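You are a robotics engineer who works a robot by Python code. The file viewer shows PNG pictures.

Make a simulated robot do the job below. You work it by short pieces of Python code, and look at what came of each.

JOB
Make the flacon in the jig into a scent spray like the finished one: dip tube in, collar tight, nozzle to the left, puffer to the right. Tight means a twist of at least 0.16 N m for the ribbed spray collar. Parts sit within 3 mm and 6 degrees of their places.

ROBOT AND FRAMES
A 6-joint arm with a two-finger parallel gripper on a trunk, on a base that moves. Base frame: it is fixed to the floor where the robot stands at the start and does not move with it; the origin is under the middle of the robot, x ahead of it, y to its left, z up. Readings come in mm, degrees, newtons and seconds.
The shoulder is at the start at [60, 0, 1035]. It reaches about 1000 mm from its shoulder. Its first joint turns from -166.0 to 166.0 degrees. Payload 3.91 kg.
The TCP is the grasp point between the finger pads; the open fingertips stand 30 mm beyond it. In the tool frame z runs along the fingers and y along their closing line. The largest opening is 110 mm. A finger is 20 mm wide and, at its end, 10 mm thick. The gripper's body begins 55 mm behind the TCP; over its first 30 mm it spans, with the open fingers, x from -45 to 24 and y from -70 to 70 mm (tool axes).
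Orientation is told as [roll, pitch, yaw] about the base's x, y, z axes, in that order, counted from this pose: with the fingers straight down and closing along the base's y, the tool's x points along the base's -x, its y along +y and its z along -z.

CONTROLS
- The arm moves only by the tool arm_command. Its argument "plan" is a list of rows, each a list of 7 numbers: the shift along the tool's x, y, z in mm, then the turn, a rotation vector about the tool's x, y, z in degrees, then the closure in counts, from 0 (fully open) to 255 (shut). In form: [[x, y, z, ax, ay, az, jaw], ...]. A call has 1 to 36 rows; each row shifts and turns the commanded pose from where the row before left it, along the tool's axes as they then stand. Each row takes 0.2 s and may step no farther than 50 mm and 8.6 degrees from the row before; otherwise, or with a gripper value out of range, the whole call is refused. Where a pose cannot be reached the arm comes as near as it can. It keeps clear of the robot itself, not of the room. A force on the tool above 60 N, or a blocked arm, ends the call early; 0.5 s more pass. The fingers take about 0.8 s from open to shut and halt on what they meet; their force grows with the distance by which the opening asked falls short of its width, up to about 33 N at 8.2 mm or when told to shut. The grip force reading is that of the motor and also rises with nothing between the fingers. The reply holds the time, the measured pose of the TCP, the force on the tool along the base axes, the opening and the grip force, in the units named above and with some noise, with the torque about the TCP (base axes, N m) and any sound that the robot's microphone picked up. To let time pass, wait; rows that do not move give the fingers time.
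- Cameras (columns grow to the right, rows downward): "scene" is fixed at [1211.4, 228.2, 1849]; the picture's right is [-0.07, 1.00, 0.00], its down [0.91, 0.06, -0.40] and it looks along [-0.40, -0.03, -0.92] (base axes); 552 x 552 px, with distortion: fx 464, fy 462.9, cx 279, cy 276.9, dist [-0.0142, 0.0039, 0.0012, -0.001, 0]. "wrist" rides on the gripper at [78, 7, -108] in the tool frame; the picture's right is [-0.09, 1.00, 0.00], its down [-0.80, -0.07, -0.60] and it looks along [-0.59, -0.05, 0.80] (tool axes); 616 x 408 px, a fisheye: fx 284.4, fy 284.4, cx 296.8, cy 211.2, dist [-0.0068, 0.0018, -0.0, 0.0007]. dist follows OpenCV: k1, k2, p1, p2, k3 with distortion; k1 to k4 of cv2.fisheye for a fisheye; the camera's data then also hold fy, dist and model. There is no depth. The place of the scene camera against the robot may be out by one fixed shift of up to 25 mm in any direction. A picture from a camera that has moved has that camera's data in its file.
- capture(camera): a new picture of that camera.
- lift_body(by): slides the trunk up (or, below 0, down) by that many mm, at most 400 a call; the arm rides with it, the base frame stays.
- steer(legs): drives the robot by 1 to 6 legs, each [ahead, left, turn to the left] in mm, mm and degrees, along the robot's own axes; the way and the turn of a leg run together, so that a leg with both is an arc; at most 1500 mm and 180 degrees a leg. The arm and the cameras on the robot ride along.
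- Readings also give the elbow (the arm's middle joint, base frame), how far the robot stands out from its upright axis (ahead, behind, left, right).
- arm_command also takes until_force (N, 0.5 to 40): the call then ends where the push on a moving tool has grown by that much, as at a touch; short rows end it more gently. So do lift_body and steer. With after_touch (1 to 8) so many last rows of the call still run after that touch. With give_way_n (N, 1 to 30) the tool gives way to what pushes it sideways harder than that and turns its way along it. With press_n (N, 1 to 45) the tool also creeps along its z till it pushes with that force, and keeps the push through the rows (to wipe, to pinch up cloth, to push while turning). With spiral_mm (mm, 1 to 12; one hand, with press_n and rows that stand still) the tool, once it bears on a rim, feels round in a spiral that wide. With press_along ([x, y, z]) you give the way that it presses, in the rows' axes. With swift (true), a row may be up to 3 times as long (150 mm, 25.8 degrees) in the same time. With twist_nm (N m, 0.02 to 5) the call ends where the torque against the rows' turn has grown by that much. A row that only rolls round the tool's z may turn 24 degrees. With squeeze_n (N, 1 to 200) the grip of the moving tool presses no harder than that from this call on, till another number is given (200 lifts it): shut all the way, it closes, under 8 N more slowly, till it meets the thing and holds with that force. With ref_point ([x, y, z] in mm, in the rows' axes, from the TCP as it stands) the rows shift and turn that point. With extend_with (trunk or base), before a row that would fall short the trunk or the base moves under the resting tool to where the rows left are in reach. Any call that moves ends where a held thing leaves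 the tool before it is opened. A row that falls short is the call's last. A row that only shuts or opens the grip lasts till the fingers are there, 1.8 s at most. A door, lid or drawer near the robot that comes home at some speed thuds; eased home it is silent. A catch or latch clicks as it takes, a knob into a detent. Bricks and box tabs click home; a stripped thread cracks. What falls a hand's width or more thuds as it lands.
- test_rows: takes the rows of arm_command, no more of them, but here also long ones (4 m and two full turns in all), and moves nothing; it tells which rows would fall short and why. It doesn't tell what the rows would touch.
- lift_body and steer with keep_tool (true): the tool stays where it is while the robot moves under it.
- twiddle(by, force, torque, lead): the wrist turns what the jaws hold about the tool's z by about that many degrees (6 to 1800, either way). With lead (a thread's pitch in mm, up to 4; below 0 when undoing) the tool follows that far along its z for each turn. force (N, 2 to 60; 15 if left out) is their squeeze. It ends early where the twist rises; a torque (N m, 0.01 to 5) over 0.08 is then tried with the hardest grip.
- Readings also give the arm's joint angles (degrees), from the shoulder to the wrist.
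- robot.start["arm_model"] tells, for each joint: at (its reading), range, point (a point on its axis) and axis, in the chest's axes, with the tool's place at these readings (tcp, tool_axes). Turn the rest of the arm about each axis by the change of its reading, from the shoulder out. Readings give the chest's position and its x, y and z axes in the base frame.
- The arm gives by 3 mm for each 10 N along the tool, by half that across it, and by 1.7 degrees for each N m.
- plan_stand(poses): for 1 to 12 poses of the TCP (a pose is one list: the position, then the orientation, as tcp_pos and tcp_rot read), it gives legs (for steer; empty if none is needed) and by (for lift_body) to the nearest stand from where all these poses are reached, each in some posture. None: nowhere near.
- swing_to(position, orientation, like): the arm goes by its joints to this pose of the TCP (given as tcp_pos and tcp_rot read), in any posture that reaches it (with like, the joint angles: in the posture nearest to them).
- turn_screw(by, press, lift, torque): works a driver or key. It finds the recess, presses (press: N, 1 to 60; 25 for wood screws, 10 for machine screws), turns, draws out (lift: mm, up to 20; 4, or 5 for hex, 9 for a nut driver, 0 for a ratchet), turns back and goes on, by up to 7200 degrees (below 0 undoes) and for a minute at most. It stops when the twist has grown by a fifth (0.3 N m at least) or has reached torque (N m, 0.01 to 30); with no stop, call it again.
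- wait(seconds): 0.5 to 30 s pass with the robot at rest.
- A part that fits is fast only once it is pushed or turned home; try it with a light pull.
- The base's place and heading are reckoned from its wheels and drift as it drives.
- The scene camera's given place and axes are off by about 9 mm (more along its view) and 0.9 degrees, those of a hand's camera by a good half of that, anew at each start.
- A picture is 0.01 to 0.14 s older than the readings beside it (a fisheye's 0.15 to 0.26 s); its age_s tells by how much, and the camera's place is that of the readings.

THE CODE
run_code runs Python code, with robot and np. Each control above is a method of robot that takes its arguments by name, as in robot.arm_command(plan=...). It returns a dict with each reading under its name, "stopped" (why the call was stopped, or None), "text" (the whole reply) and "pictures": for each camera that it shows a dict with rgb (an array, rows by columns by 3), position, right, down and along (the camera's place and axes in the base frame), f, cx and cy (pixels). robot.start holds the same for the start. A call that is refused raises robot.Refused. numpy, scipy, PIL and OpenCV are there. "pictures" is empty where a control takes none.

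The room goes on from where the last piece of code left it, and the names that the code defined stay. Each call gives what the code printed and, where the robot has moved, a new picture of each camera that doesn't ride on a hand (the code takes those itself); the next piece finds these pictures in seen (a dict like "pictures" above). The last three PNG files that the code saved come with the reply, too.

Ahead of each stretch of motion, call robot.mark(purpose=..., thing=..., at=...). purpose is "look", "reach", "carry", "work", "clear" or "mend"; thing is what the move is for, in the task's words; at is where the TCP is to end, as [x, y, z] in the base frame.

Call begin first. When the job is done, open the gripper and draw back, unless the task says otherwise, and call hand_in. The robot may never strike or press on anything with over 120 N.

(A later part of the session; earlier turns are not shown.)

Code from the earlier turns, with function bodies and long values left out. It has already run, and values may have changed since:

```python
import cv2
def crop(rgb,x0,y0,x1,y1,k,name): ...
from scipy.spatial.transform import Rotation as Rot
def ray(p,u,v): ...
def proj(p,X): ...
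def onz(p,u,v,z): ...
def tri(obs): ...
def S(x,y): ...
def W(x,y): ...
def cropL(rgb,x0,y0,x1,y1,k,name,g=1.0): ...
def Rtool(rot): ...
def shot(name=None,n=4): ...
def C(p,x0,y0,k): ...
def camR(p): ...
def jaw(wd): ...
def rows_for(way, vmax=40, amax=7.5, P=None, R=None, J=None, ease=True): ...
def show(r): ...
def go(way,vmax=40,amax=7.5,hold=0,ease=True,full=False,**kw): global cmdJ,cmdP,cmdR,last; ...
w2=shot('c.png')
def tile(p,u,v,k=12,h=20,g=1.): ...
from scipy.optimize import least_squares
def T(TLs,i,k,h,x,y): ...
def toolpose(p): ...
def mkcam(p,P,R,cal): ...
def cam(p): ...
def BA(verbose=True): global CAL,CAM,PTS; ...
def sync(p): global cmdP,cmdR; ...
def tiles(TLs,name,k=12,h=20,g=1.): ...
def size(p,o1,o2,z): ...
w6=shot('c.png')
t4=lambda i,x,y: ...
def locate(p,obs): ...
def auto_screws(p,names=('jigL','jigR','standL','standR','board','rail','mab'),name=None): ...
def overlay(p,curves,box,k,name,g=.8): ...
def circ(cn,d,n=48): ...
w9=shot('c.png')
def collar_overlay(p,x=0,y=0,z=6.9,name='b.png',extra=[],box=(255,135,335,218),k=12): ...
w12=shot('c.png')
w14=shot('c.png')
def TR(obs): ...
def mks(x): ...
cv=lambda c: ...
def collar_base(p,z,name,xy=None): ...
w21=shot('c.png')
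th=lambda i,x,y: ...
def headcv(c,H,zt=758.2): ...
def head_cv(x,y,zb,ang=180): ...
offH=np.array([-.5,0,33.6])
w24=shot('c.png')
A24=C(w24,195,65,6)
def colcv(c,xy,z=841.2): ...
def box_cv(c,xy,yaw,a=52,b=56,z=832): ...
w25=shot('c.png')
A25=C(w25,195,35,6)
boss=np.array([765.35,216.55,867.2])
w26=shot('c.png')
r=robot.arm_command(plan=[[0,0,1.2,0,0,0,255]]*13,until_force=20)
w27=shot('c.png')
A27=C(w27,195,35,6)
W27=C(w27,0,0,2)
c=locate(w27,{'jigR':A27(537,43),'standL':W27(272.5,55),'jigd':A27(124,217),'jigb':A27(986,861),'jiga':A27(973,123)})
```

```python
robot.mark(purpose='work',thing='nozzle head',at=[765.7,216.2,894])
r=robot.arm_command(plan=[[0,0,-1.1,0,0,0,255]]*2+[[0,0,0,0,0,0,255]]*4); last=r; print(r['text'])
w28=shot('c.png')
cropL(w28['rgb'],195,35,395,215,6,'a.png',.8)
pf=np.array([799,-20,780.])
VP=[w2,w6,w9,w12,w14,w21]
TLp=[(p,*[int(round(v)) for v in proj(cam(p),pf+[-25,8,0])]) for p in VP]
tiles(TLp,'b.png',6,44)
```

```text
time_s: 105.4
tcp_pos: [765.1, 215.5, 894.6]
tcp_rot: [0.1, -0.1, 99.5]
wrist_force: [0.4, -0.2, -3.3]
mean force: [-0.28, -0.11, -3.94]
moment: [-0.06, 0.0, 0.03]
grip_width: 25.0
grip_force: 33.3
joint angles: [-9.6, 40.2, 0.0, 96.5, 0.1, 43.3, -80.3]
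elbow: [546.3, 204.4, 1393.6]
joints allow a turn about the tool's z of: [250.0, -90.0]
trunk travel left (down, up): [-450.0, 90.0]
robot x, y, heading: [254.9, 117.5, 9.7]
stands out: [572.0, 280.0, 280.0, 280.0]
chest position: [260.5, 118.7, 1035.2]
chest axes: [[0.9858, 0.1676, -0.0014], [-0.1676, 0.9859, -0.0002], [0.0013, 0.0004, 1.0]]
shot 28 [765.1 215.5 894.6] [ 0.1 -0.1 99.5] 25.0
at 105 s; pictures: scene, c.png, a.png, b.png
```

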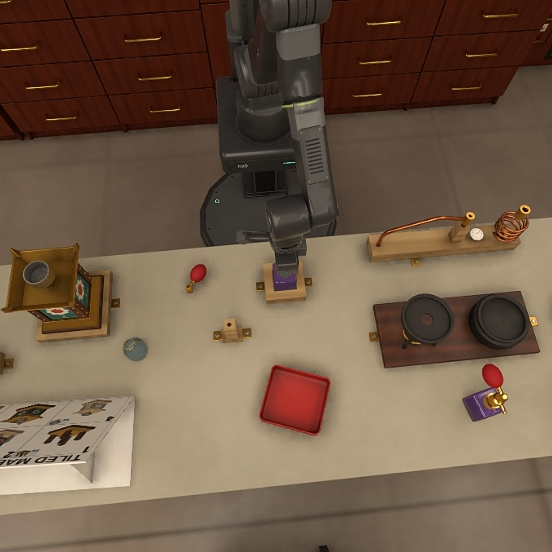

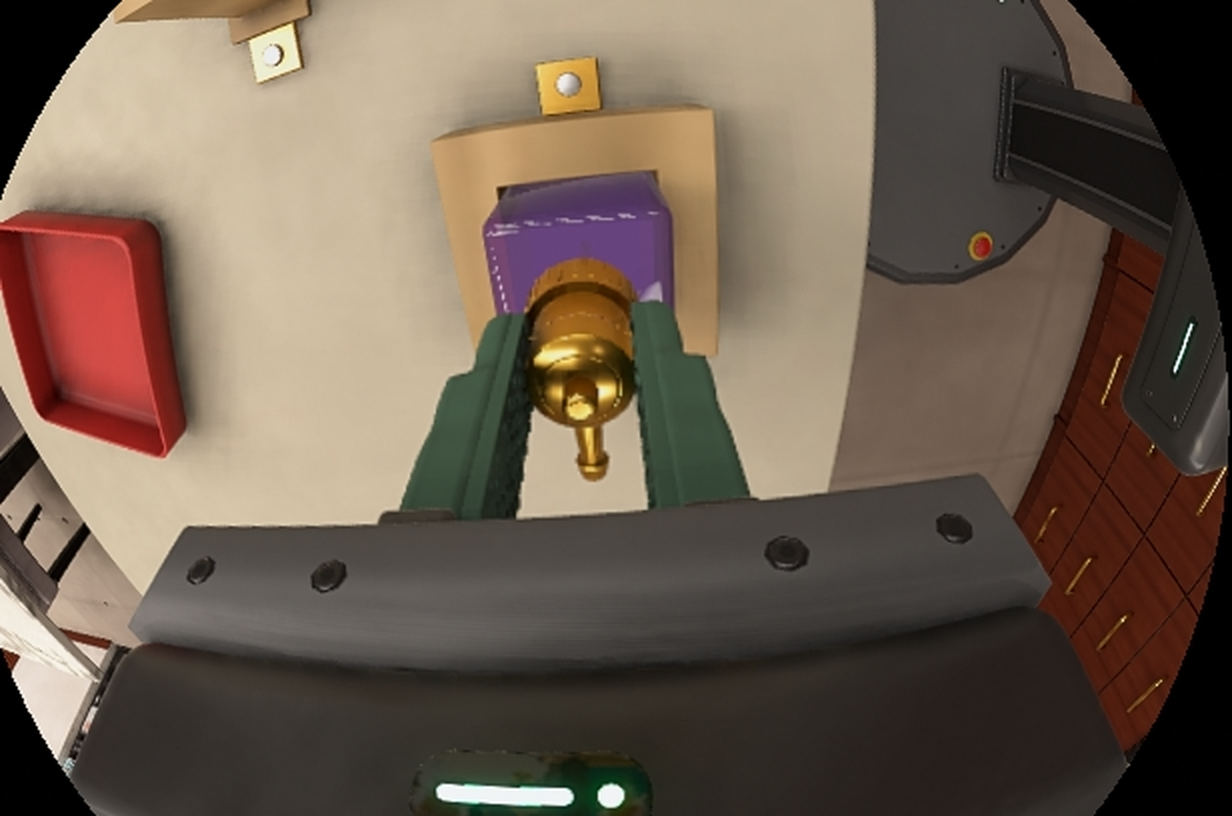

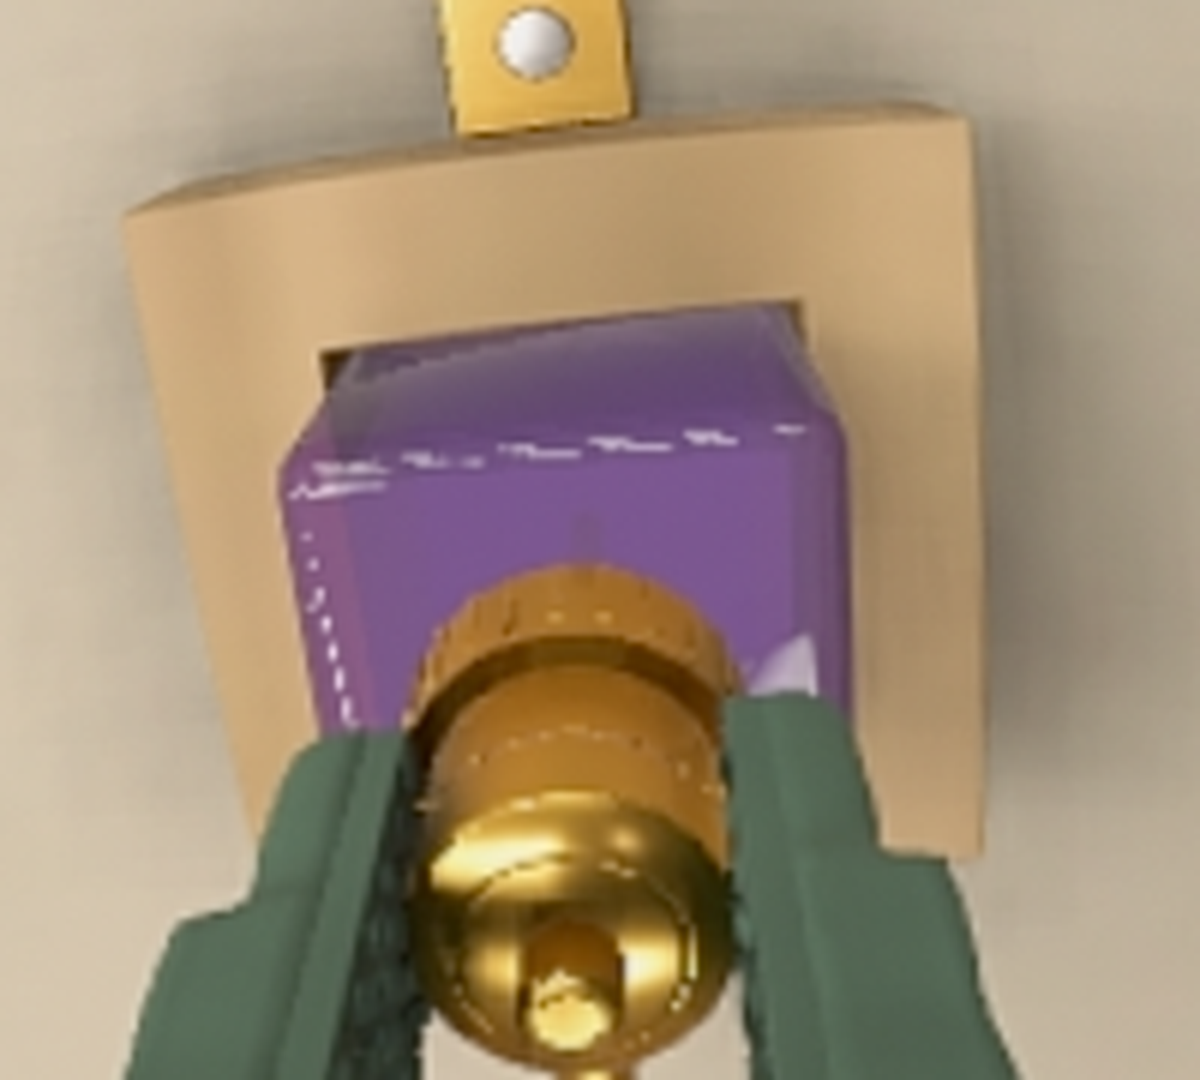

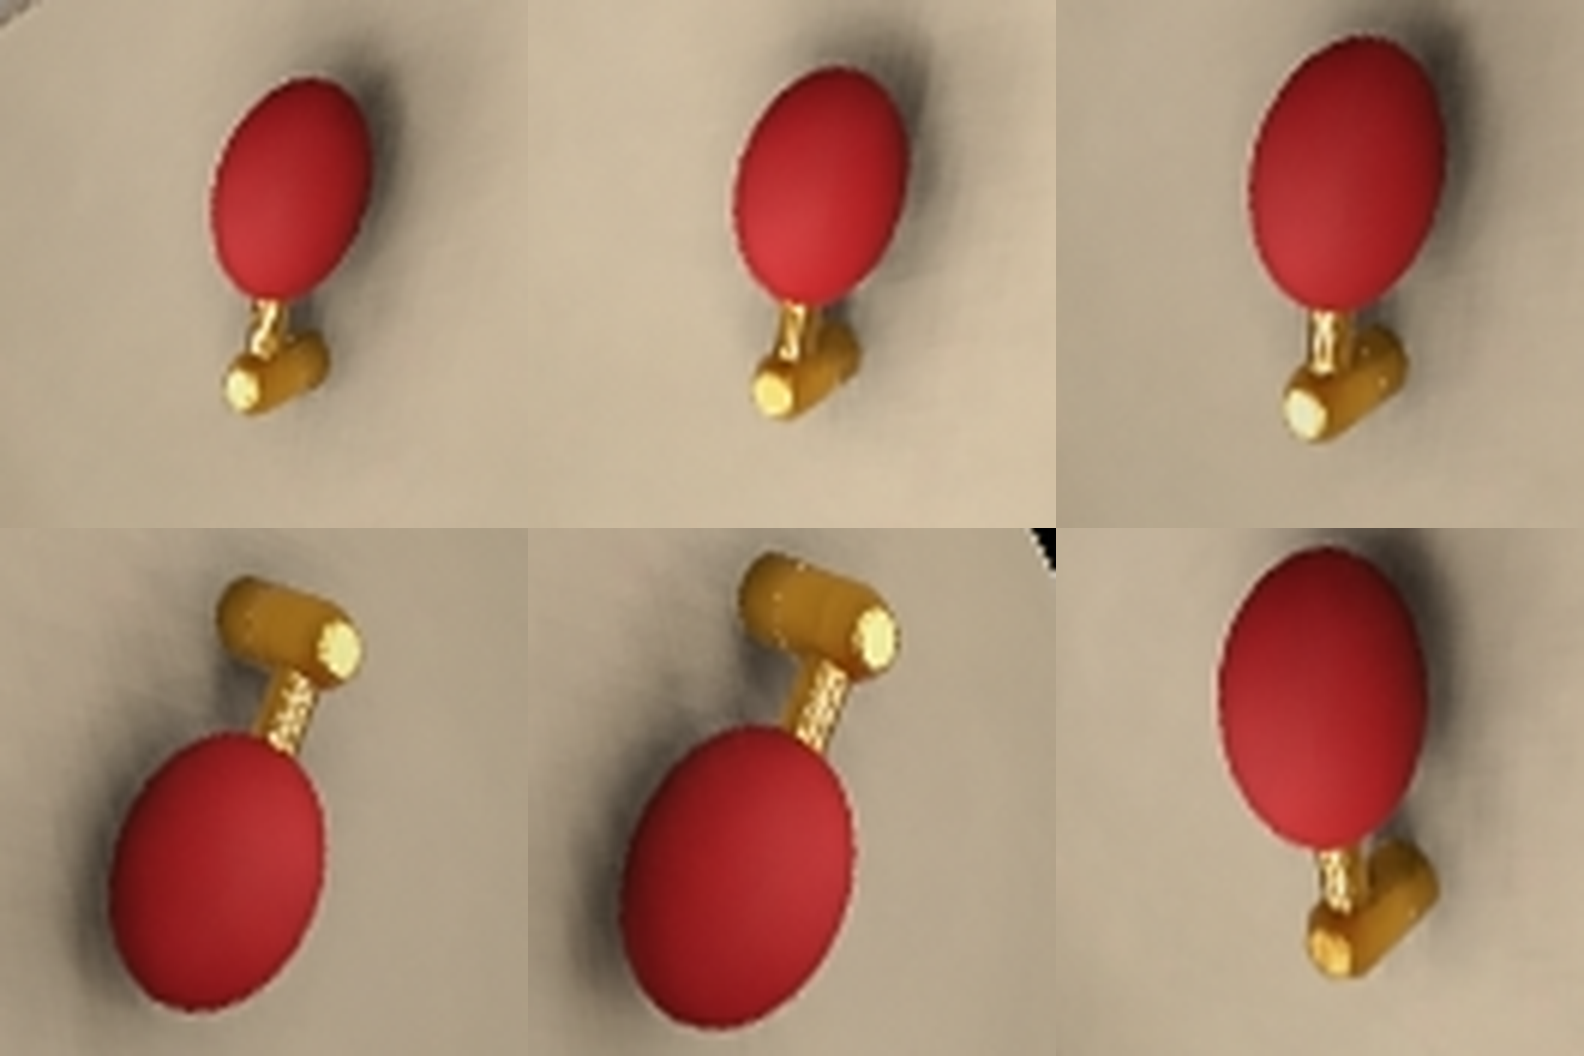

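```python
tp=lambda i,x,y:T(TLp,i,6,44,x,y)
top=TR([tp(0,241,390),tp(1,773,396),tp(2,1305,413),tp(3,339,650),tp(4,877,637),tp(5,1329,953)]); print('top',top)
# fit an ellipsoid to the bulb's outlines
def red_contour(p,u,v,h=46):
    a=p['rgb'].astype(float); x0,y0=max(u-h,0),max(v-h,0); sub=cv2.resize(a[y0:v+h,x0:u+h],None,fx=4,fy=4,interpolation=cv2.INTER_CUBIC)
    m=((sub[...,1]/(sub[...,0]+1))<.55)&(sub[...,2]/(sub[...,1]+1)>.68)&(sub[...,0]>50)
    m=cv2.morphologyEx(m.astype(np.uint8),cv2.MORPH_OPEN,np.ones((7,7)))
    cs,_=cv2.findContours(m,cv2.RETR_EXTERNAL,cv2.CHAIN_APPROX_NONE); c=max(cs,key=cv2.contourArea)[::12,0].astype(float)
    return np.array([x0,y0])+(c+.5)/4-.5
RY=[]
for p,u,v in TLp:
    RY+= [ray(cam(p),*q) for q in red_contour(p,u,v)]
O_=np.array([r_[0] for r_ in RY]);D_=np.array([r_[1] for r_ in RY])
def ell_res(x,O_=O_,D_=D_):
    Rm=Rot.from_euler('ZY',x[3:5],degrees=True).as_matrix(); Sm=1/np.array([x[5],x[6],x[6]])
    o=((O_-x[:3])@Rm)*Sm; d=(D_@Rm)*Sm; d/=np.linalg.norm(d,axis=1)[:,None]
    return (np.linalg.norm(np.cross(o,d),axis=1)-1)*x[6]
so=least_squares(ell_res,[756,-3,778,160,0,25,18],loss='soft_l1',f_scale=.4); E=so.x; print(E.round(2),np.std(so.fun))
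d=E[:3]-top[0]; print('heading',np.degrees(np.arctan2(d[1],d[0])),d,np.hypot(*d[:2]))
PT=top[0]
def sleeve_cv(c,PT,ax=np.array([0,0,1.]),L=28,d=15): return [(c,circ(PT,10,16),(0,0,255)),(c,circ(PT-ax*2.5,d,24),(0,255,0)),(c,circ(PT-ax*L,d,24),(0,255,255))]
L=PT[2]-758.2; print(L)
overlay(w14,sleeve_cv(cam(w14),PT,L=L),(518,58,570,110),16,'a.png')
overlay(w21,sleeve_cv(cam(w21),PT,L=L),(45,162,97,210),16,'b.png')
```

```text
top (array([801.2, -22.1, 784. ]), [0.2, 0.3, 0.3, 0.3, 0.4, 0.5])
[ 7.5868e+02 -3.8000e+00  7.7789e+02  1.5504e+02 -5.3000e-01  2.5210e+01
  1.8460e+01] 0.3950326791613486
heading 156.71337188661659 [-42.51767212  18.29924031  -6.10563379] 46.28838556450763
25.799999999999955
at 105 s; pictures: a.png, b.png
```

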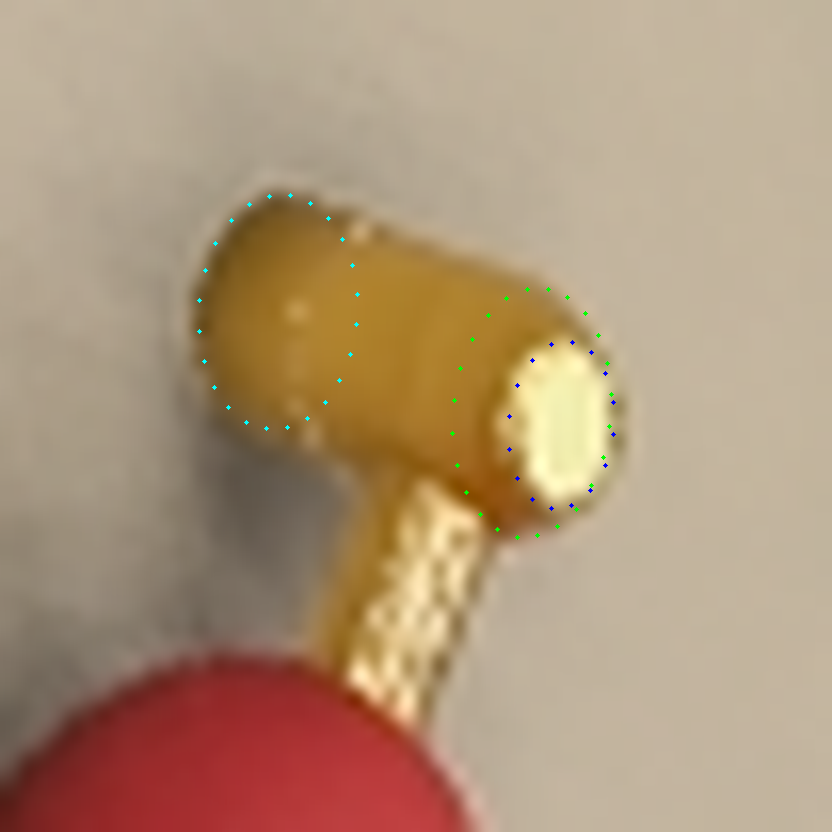

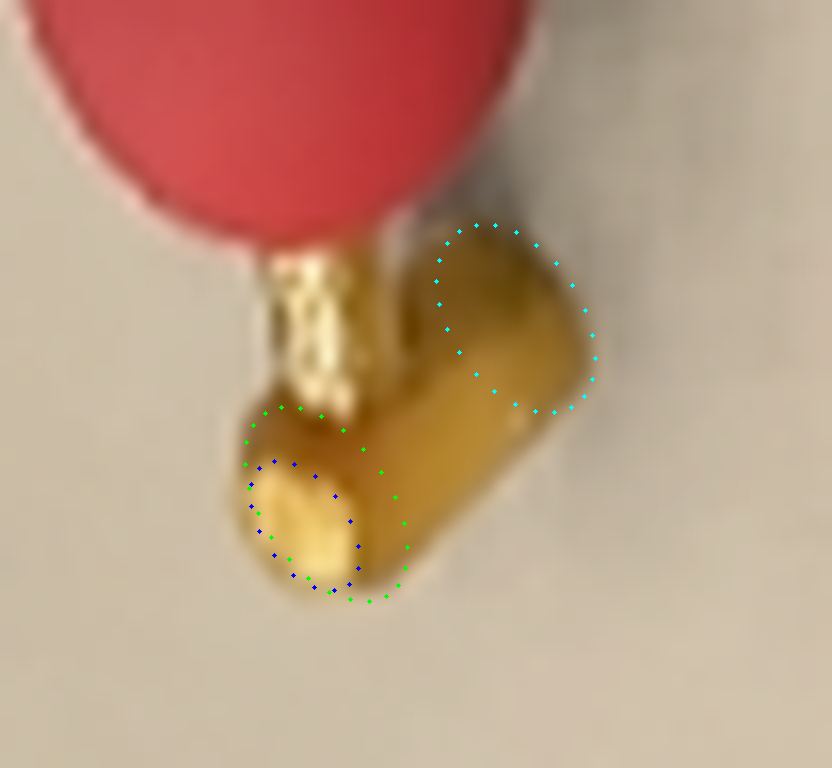

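```python
spig=c['P']+c['R']@np.array([-.45,0,.3]); print('spigot top',spig)
robot.mark(purpose='clear',thing='nozzle head',at=[767,190,928])
r=robot.arm_command(plan=[[0,0,1.3,0,0,0,255],[0,0,0,0,0,0,int(jaw(38))]]); last=r; show(r)
cmdP=np.array([765.7,216.2,892.5]); cmdR=Rtool([.15,-.05,99.55]); cmdJ=int(jaw(38))
YP=156.7-180
robot.mark(purpose='reach',thing='puffer',at=[float(PT[0]),float(PT[1]),794])
go([([765.7,216.2,910],[0,0,99.5],None),([770,185,928],[0,0,92],None),([782,90,910],[0,0,40],jaw(32)),([798,-10,865],[0,0,-15],None),([PT[0],PT[1],835],[0,0,YP],None),([PT[0],PT[1],795],None,None)],vmax=24,amax=8,hold=3,full=True)
w29=shot('c.png')
cropL(w29['rgb'],225,30,375,230,6,'a.png',.8)
```

```text
spigot top [765.68603748 216.69247207 892.18471161]
{'time_s': 106.4, 'stopped': None, 'tcp_pos': [765.2, 215.1, 894.3], 'tcp_rot': [0.2, -0.1, 99.5], 'wrist_force': [0.4, -0.3, 0.2], 'moment': [0.02, 0.02, 0.02], 'grip_width': 39.0, 'grip_force': 0.2}
time_s: 112.0
tcp_pos: [799.5, -21.5, 794.9]
tcp_rot: [0.2, 0.1, -23.1]
wrist_force: [-0.1, -0.3, -0.8]
mean force: [-0.25, -0.29, 0.04]
moment: [-0.03, 0.02, 0.02]
grip_width: 31.8
grip_force: 0.0
joint angles: [19.6, 55.3, 0.0, 88.1, 0.3, 36.6, 12.9]
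elbow: [638.7, 72.7, 1322.3]
joints allow a turn about the tool's z of: [160.0, -180.0]
trunk travel left (down, up): [-450.0, 90.0]
robot x, y, heading: [254.9, 117.5, 9.7]
stands out: [589.0, 280.0, 280.0, 290.0]
chest position: [260.6, 118.3, 1035.4]
chest axes: [[0.9859, 0.1676, -0.0014], [-0.1676, 0.9859, 0.0007], [0.0015, -0.0005, 1.0]]
shot 29 [799.5 -21.5 794.9] [  0.2   0.1 -23.1] 31.8
at 112 s; pictures: scene, c.png, a.png
```

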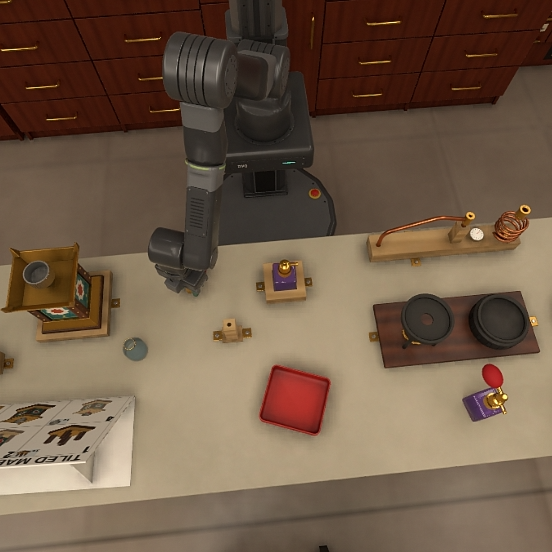

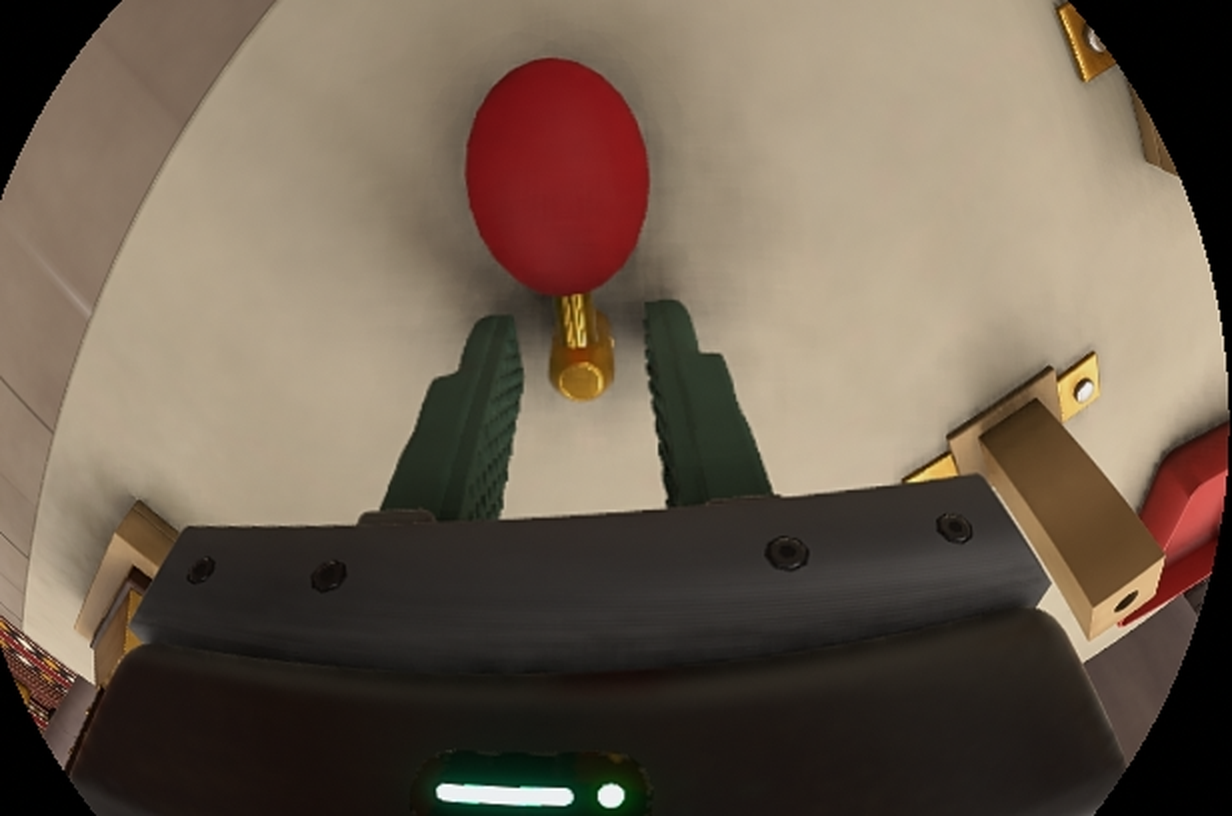

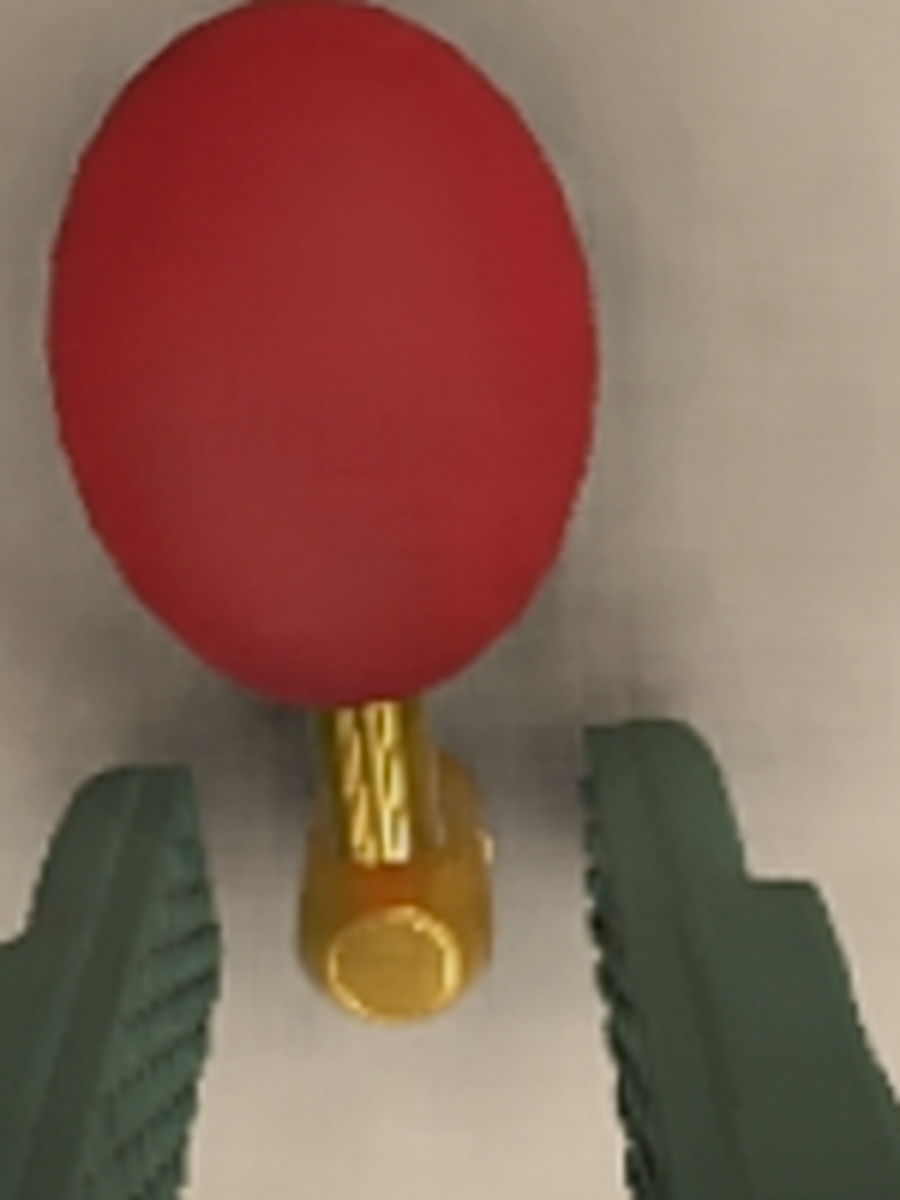

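```python
A29=C(w29,225,30,6);W29=C(w29,0,0,2)
PTS['ptop']=PT.copy()
c=locate(w29,{'ptop':A29(393,965),'standL':W29(1084,391),'jigR':W29(1096,42),'st1':W29(1090,639),'st2':W29(1163,555)} if False else {'ptop':A29(393,965),'standL':W29(1084,391),'jigR':W29(1096,42)})
for k in ('st1','st2','st3'): print(k,proj(c,PTS[k])*2+.5)
q=c['R'].T@(PT-c['P']); print('top in tool',q)
ct=mkcam(w29,np.zeros(3),np.eye(3),CAL)
def bulb_fit(p,z0):
    pts=red_contour(p,279,90,85); R_=[ray(ct,*x) for x in pts]; O=np.array([a for a,b in R_]);D=np.array([b for a,b in R_])
    so=least_squares(lambda x:ell_res([x[0],x[1],x[2],x[3],0,E[5],E[6]],O,D),[46,0,z0,0],loss='soft_l1',f_scale=.3); return so.x,np.std(so.fun)
print(bulb_fit(w29,16), c['R'].T@(E[:3]-c['P']))
def puff_cv(x,y,zt):
    o=np.array([x,y,zt]); return [(ct,circ(o,10,20),(0,0,255)),(ct,circ(o+[0,0,3],15,30),(0,255,0)),(ct,circ(o+[0,0,25.8],15,30),(0,255,255)),(ct,[o+[t,0,6] for t in range(8,24,2)],(255,0,255))]
overlay(w29,puff_cv(*q),(260,135,325,210),13,'b.png')
```

```text
d [ 0.18 -0.    0.34 -0.11  0.08  0.24] res [ 0.4  0.3 -0.8  0.2  0.  -1.9]
P [800.16 -21.85 795.73] [  0.08   0.11 -22.86]
st1 [1090.65323068  606.63126461]
st2 [1162.59210224  554.7813352 ]
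st3 [1152.1528587  595.0318785]
top in tool [-1.07650158  0.15823565 11.72648262]
(array([45.55035977,  0.11770146, 16.04857182,  0.77499393]), np.float64(0.142834255377841)) [45.19890547  0.49318455 17.92066642]
at 112 s; pictures: b.png
```

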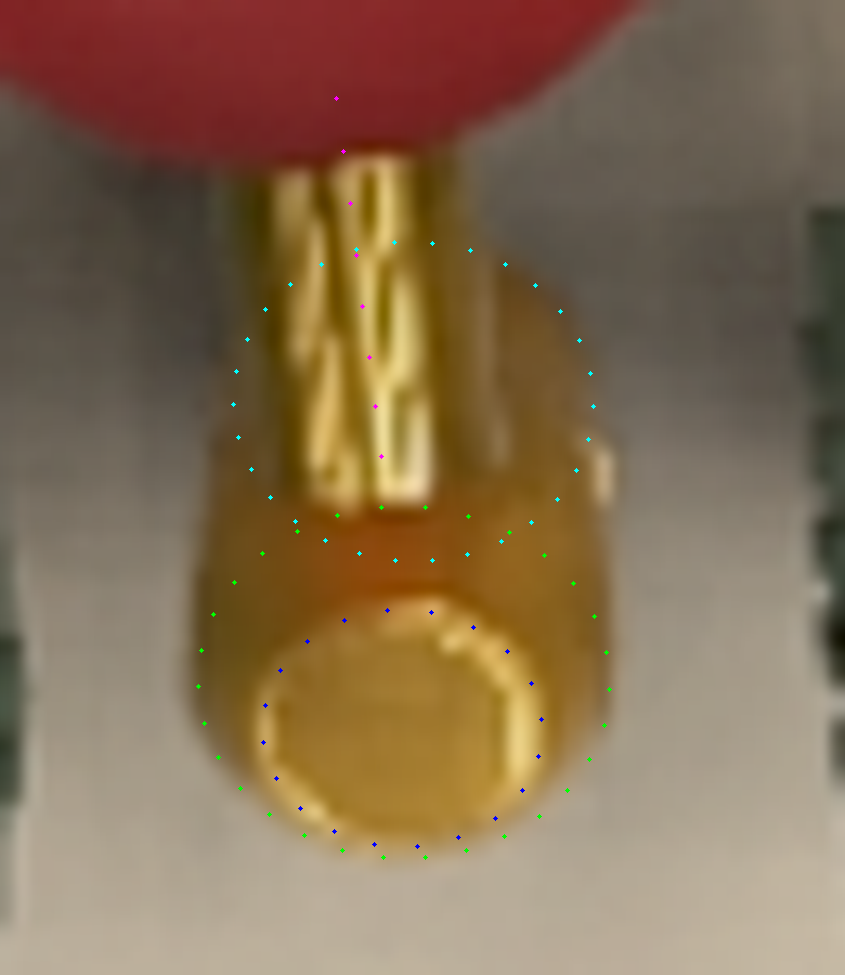

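```python
sync(w29)
tgt=cmdP+cmdR@np.array([-.7,.1,4])
robot.mark(purpose='reach',thing='puffer',at=[float(v) for v in tgt])
r=robot.arm_command(plan=[[-.7,.1,2.8,0,0,0,int(jaw(26))],[0,0,1.2,0,0,0,int(jaw(22))],[0,0,0,0,0,0,int(jaw(21))],[0,0,0,0,0,0,255],[0,0,0,0,0,0,255]],squeeze_n=30); last=r; cmdP=tgt; cmdJ=255; show(r)
w30=shot('c.png')
print(bulb_fit(w30,12))
overlay(w30,puff_cv(-.4,0,7.7),(260,135,325,210),13,'b.png')
```

```text
{'time_s': 113.5, 'stopped': None, 'tcp_pos': [800.9, -21.0, 791.2], 'tcp_rot': [0.2, 0.2, -23.1], 'wrist_force': [0.2, -0.2, 1.3], 'moment': [0.02, -0.01, 0.03], 'grip_width': 15.2, 'grip_force': 33.0}
shot 30 [800.9 -21.  791.2] [  0.2   0.2 -23.1] 15.2
(array([46.47337632, -1.11468094, 11.65800223, -1.03494342]), np.float64(0.1460542635009423))
at 114 s; pictures: scene, c.png, b.png
```

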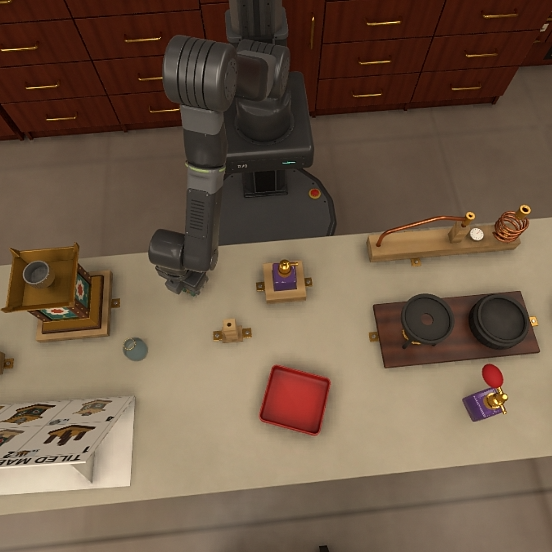

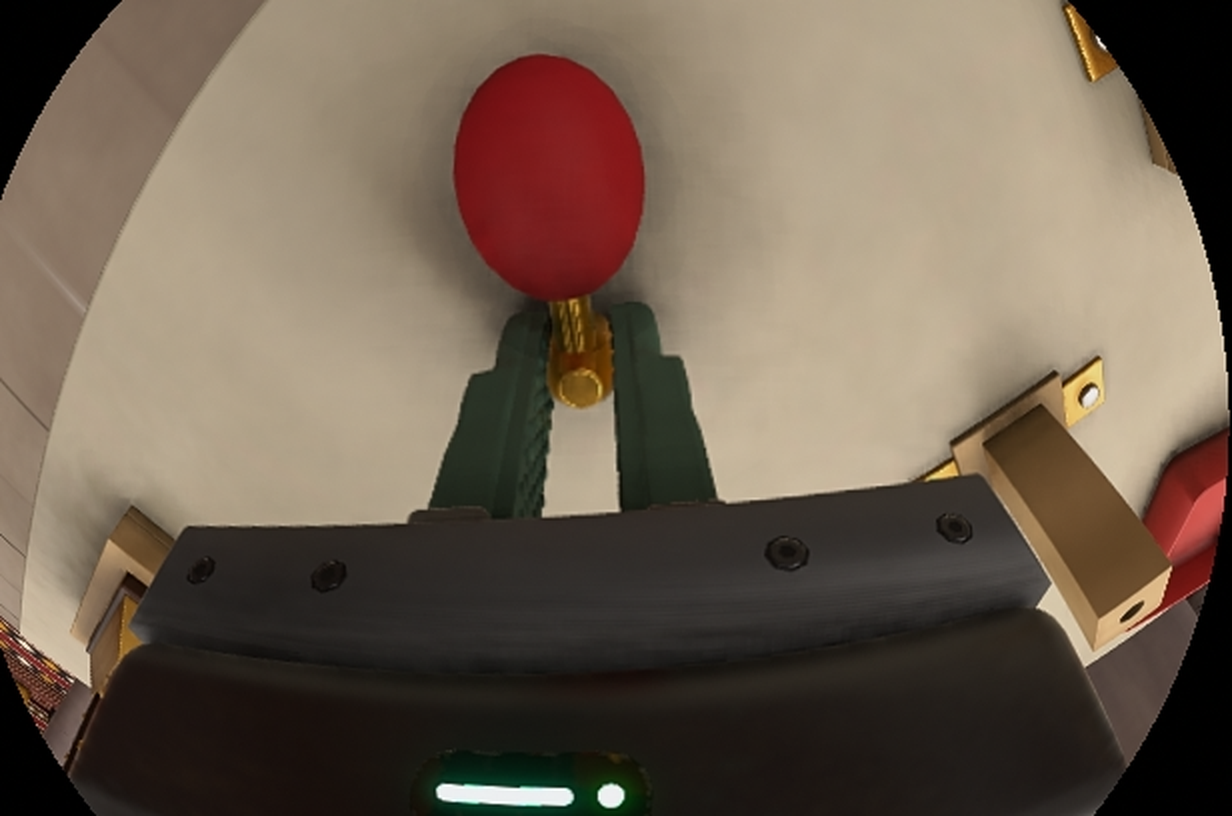

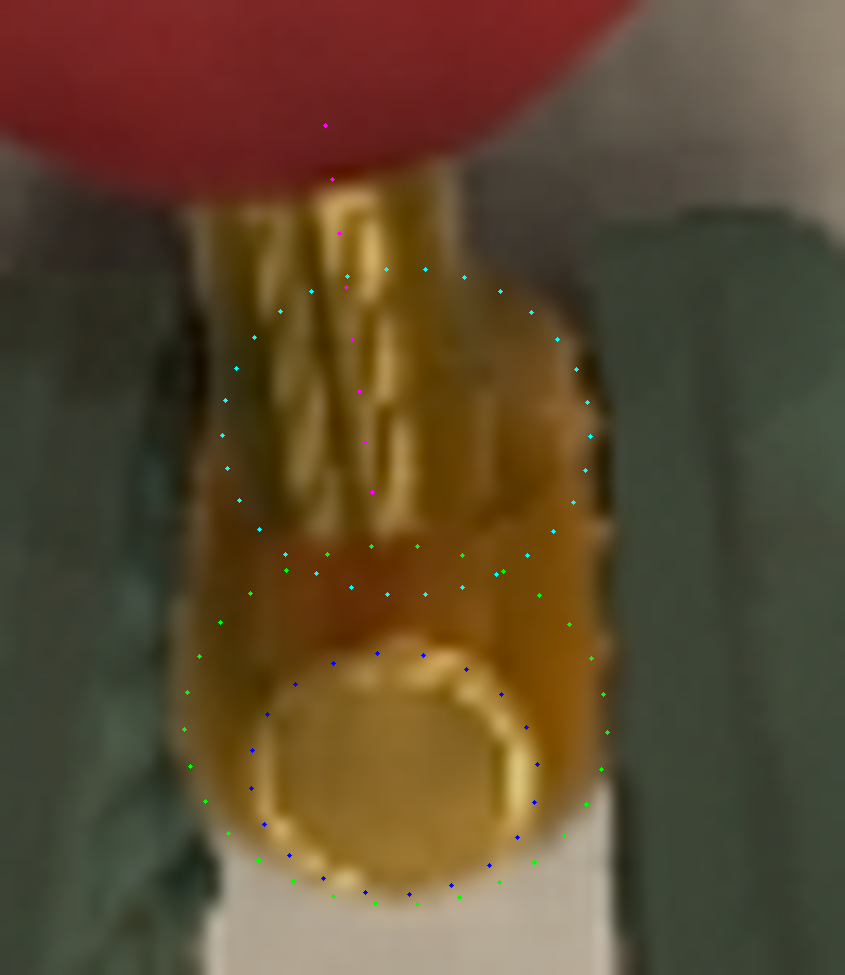

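```python
offP=np.array([-.3,0,33.4]); YF=98.2
spig=np.array([765.5,216.6,892.2])
above=spig+[0,0,9]-Rtool([0,0,YF])@offP
robot.mark(purpose='carry',thing='puffer',at=[float(v) for v in above])
x,y=cmdP[:2]
go([([x,y,818],[0,0,YP],None),([795,15,885],[0,0,5],None),([780,110,938],[0,0,50],None),([768,195,946],[0,0,88],None),(above,[0,0,YF],None)],vmax=22,amax=7.5,hold=3,full=True)
w31=shot('c.png')
cropL(w31['rgb'],195,35,395,235,6,'a.png',.8)
print(above,bulb_fit(w31,12))
```

```text
time_s: 118.8
tcp_pos: [767.1, 217.9, 934.0]
tcp_rot: [-0.1, 0.1, 97.6]
wrist_force: [0.1, 1.0, -0.3]
mean force: [-0.21, 0.2, -0.22]
moment: [0.02, -0.02, -0.03]
grip_width: 15.2
grip_force: 33.3
joint angles: [-9.6, 36.0, 0.0, 94.9, -0.2, 49.0, -78.3]
elbow: [516.9, 200.8, 1413.3]
joints allow a turn about the tool's z of: [250.0, -90.0]
trunk travel left (down, up): [-450.0, 90.0]
robot x, y, heading: [254.9, 117.5, 9.7]
stands out: [575.0, 280.0, 280.0, 280.0]
chest position: [259.2, 118.4, 1035.1]
chest axes: [[0.9859, 0.1676, -0.0011], [-0.1676, 0.9859, -0.0002], [0.0011, 0.0004, 1.0]]
shot 31 [767.1 217.9 934. ] [-0.1  0.1 97.6] 15.2
[765.54278868 216.30306713 934.6       ] (array([46.42756446, -1.27584621, 12.49950128, -1.79533746]), np.float64(0.23528944326699802))
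at 119 s; pictures: scene, c.png, a.png
```

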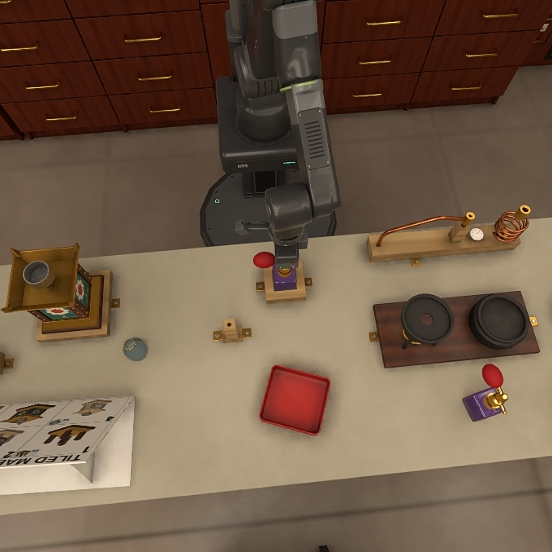

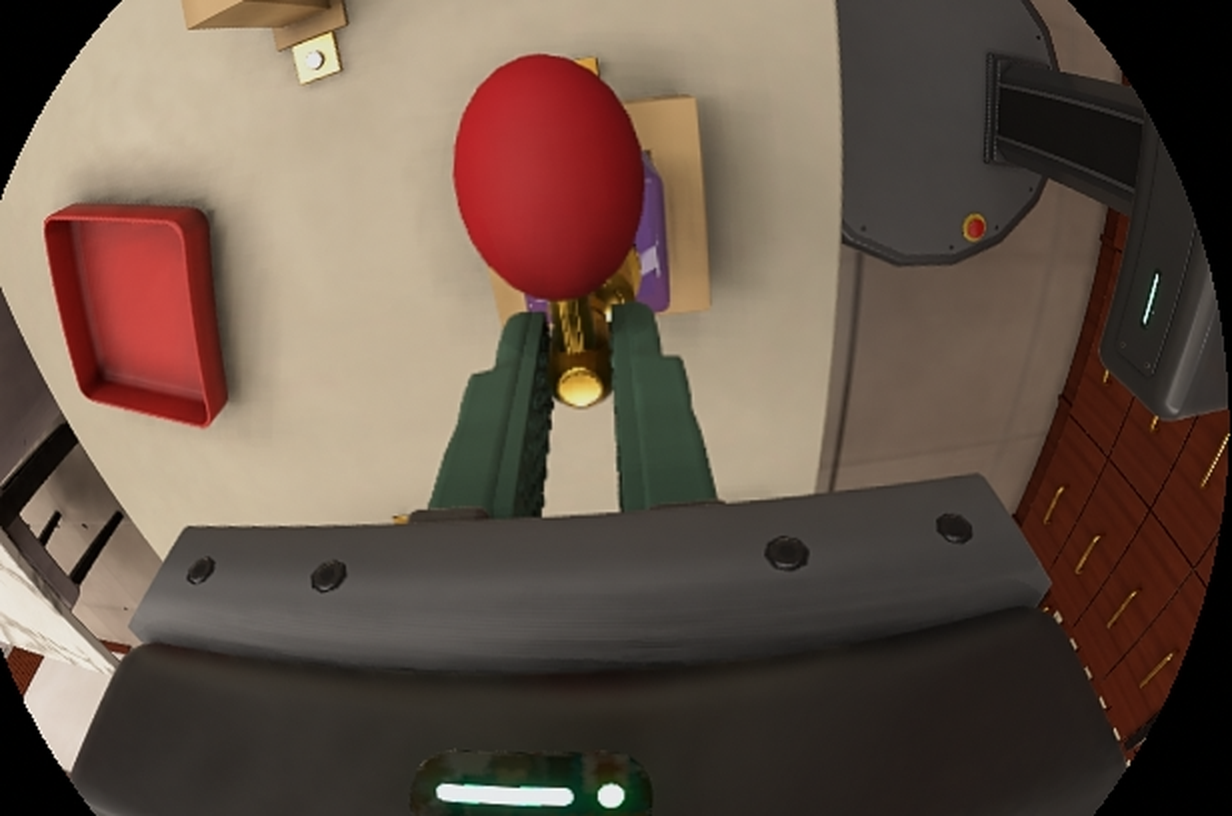

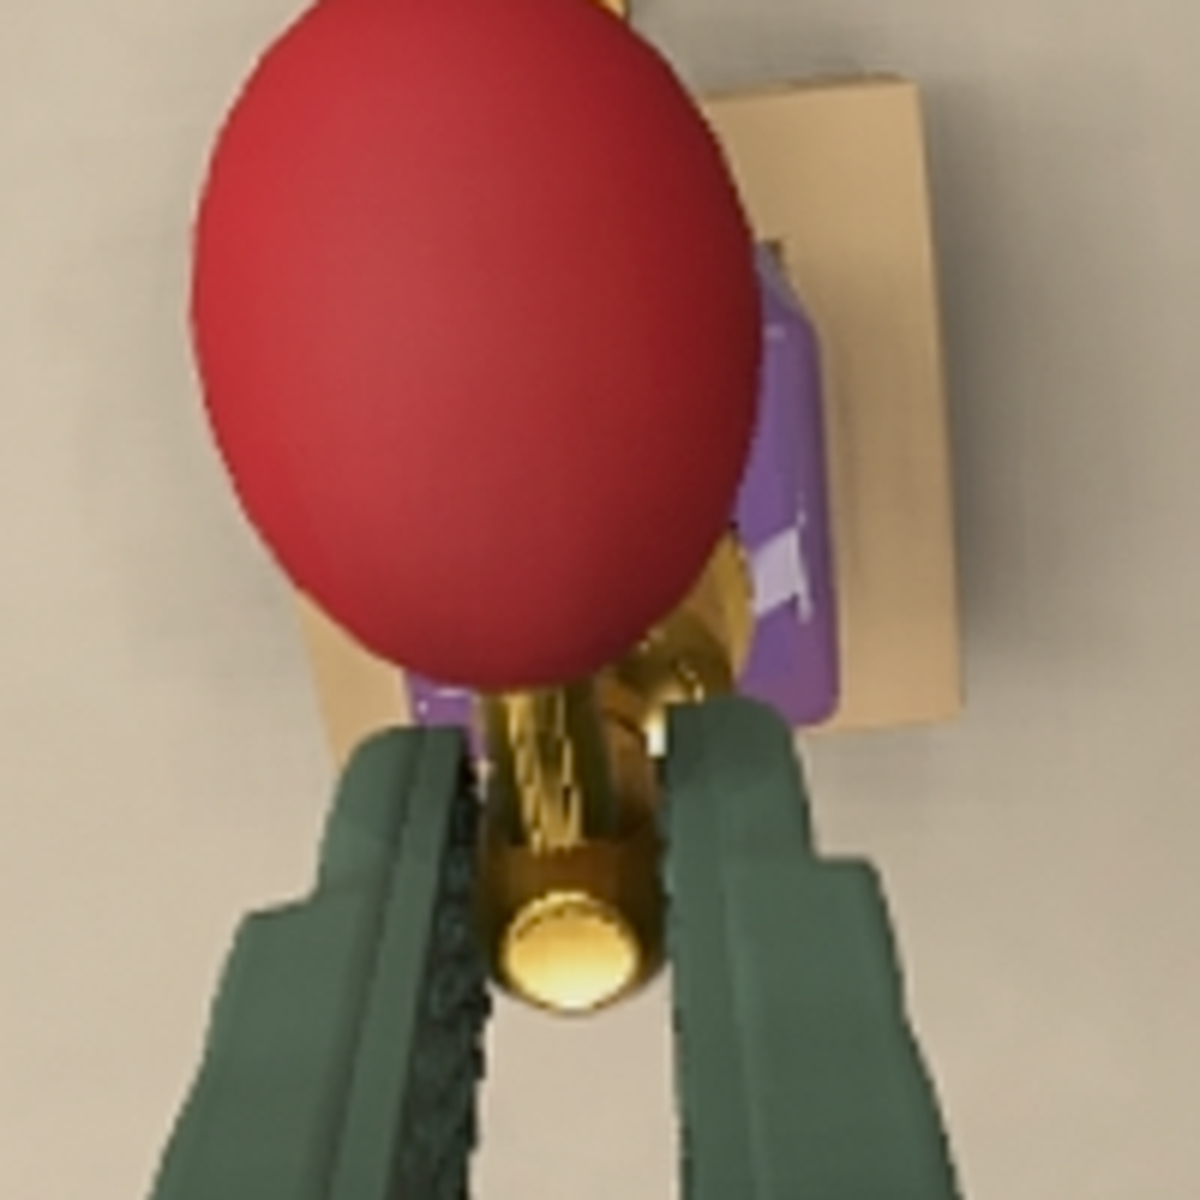

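```python
A31=C(w31,195,35,6);W31=C(w31,0,0,2)
def on(p,o,z): return onz(cam(p),*o[1:],z)
PTS['jin']=np.mean([on(w24,A24(791,113),790),on(w25,A25(796,289),790),on(w27,A27(804,301),790)],0); print(PTS['jin'])
TLq=[(w31,157,30),(w31,97,14),(w31,487,114),(w25,142,27),(w25,72,14),(w25,488,122)]
tiles(TLq,'a.png',12,20)
c=locate(w31,{'jiga':A31(917,82),'jigb':A31(965,715),'standL':W31(315,60),'jin':A31(779,240)})
print('spig in tool',c['R'].T@(spig-c['P']))
hc=[(c,circ([spig[0],spig[1],858.9+21.5],25.6),(255,255,0)),(c,circ(spig,7.2,16),(255,0,255))]
overlay(w31,colcv(c,boss)+hc+puff_cv(-.3,0,7.6)[:3]+box_cv(c,boss,9.8,55,56),(255,95,350,210),9,'b.png')
```

```text
[741.88083313 183.1566169  790.        ]
d [ 0.15 -0.12  0.06  0.    0.   -0.1 ] res [-0.4  0.3 -0.2  0.3  0.  -0.2  0.5 -0.4]
P [767.36 217.51 934.08] [-1.000e-01  8.000e-02  9.757e+01]
spig in tool [ 0.59980937  2.03847088 41.87463947]
at 119 s; pictures: a.png, b.png
```

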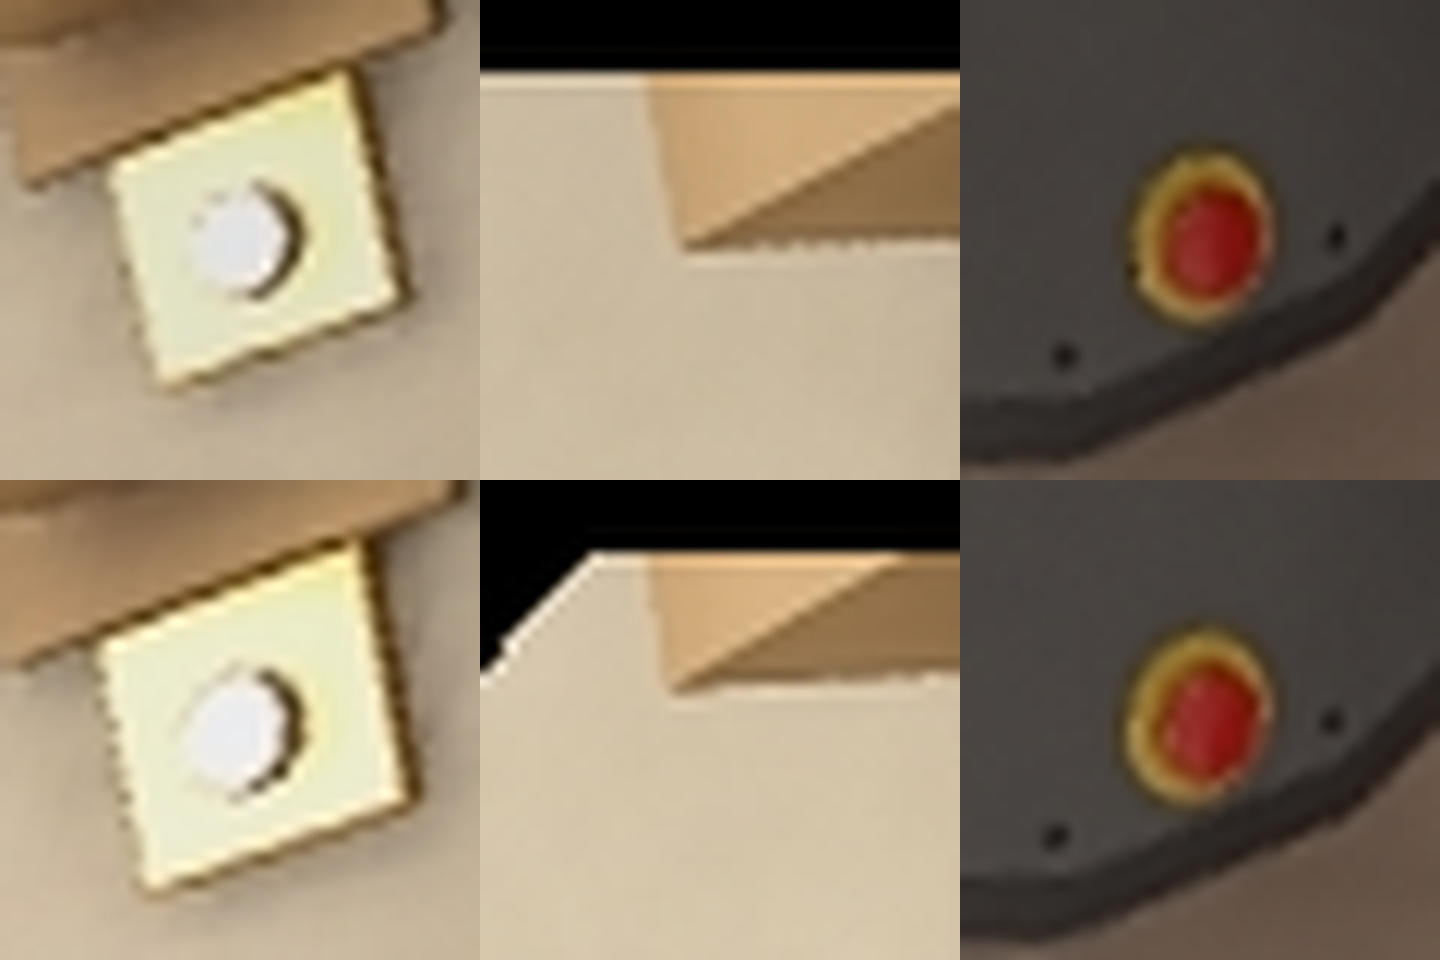

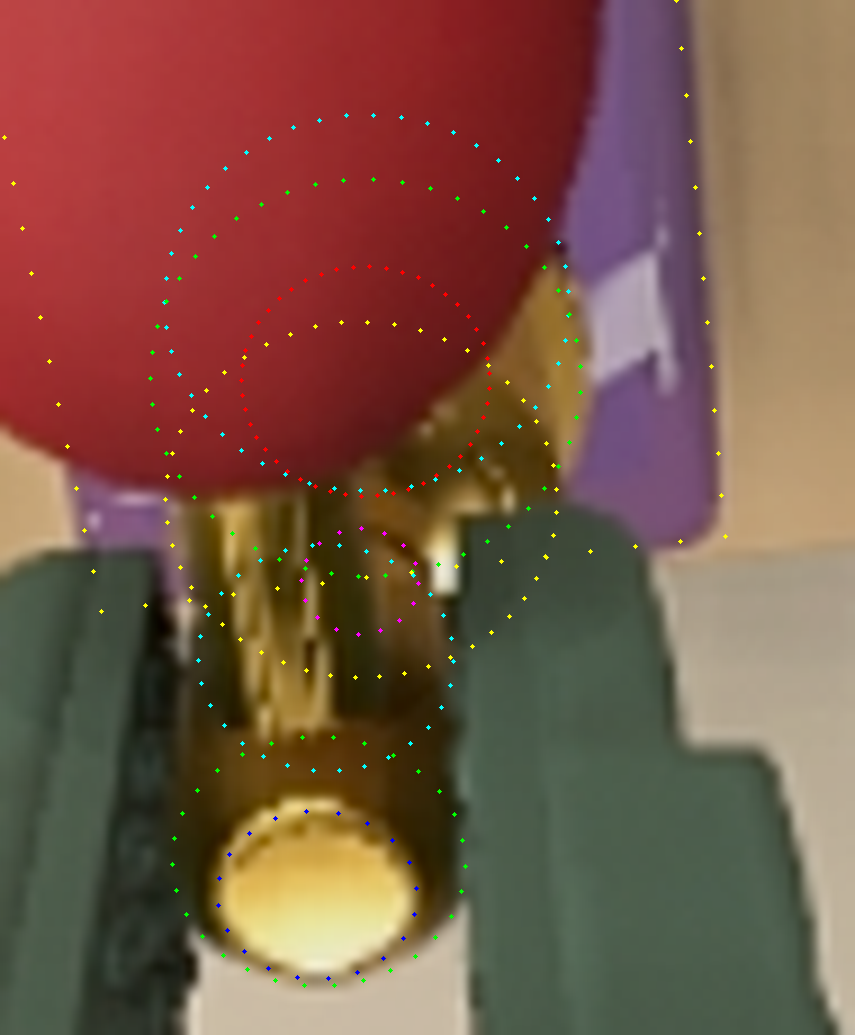

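```python
robot.mark(purpose='carry',thing='puffer',at=[765.4,216.3,927.5])
r=robot.arm_command(plan=[[.6,1.8,2.5,0,0,-.3,255],[0,0,2.8,0,0,0,255],[0,0,1.2,0,0,0,255]]+[[0,0,0,0,0,0,255]]*2); last=r; show(r)
w32=shot('c.png')
cropL(w32['rgb'],195,35,395,235,6,'a.png',.8)
tiles([(w32,153,29),(w32,90,14),(w32,489,116)],'b.png',12,20)
```

```text
{'time_s': 119.9, 'stopped': None, 'tcp_pos': [764.5, 216.3, 927.0], 'tcp_rot': [0.0, 0.1, 98.2], 'wrist_force': [0.7, 0.0, 0.2], 'moment': [0.02, -0.01, 0.0], 'grip_width': 15.2, 'grip_force': 32.8}
shot 32 [764.5 216.3 927. ] [ 0.   0.1 98.2] 15.2
at 120 s; pictures: scene, c.png, a.png, b.png
```

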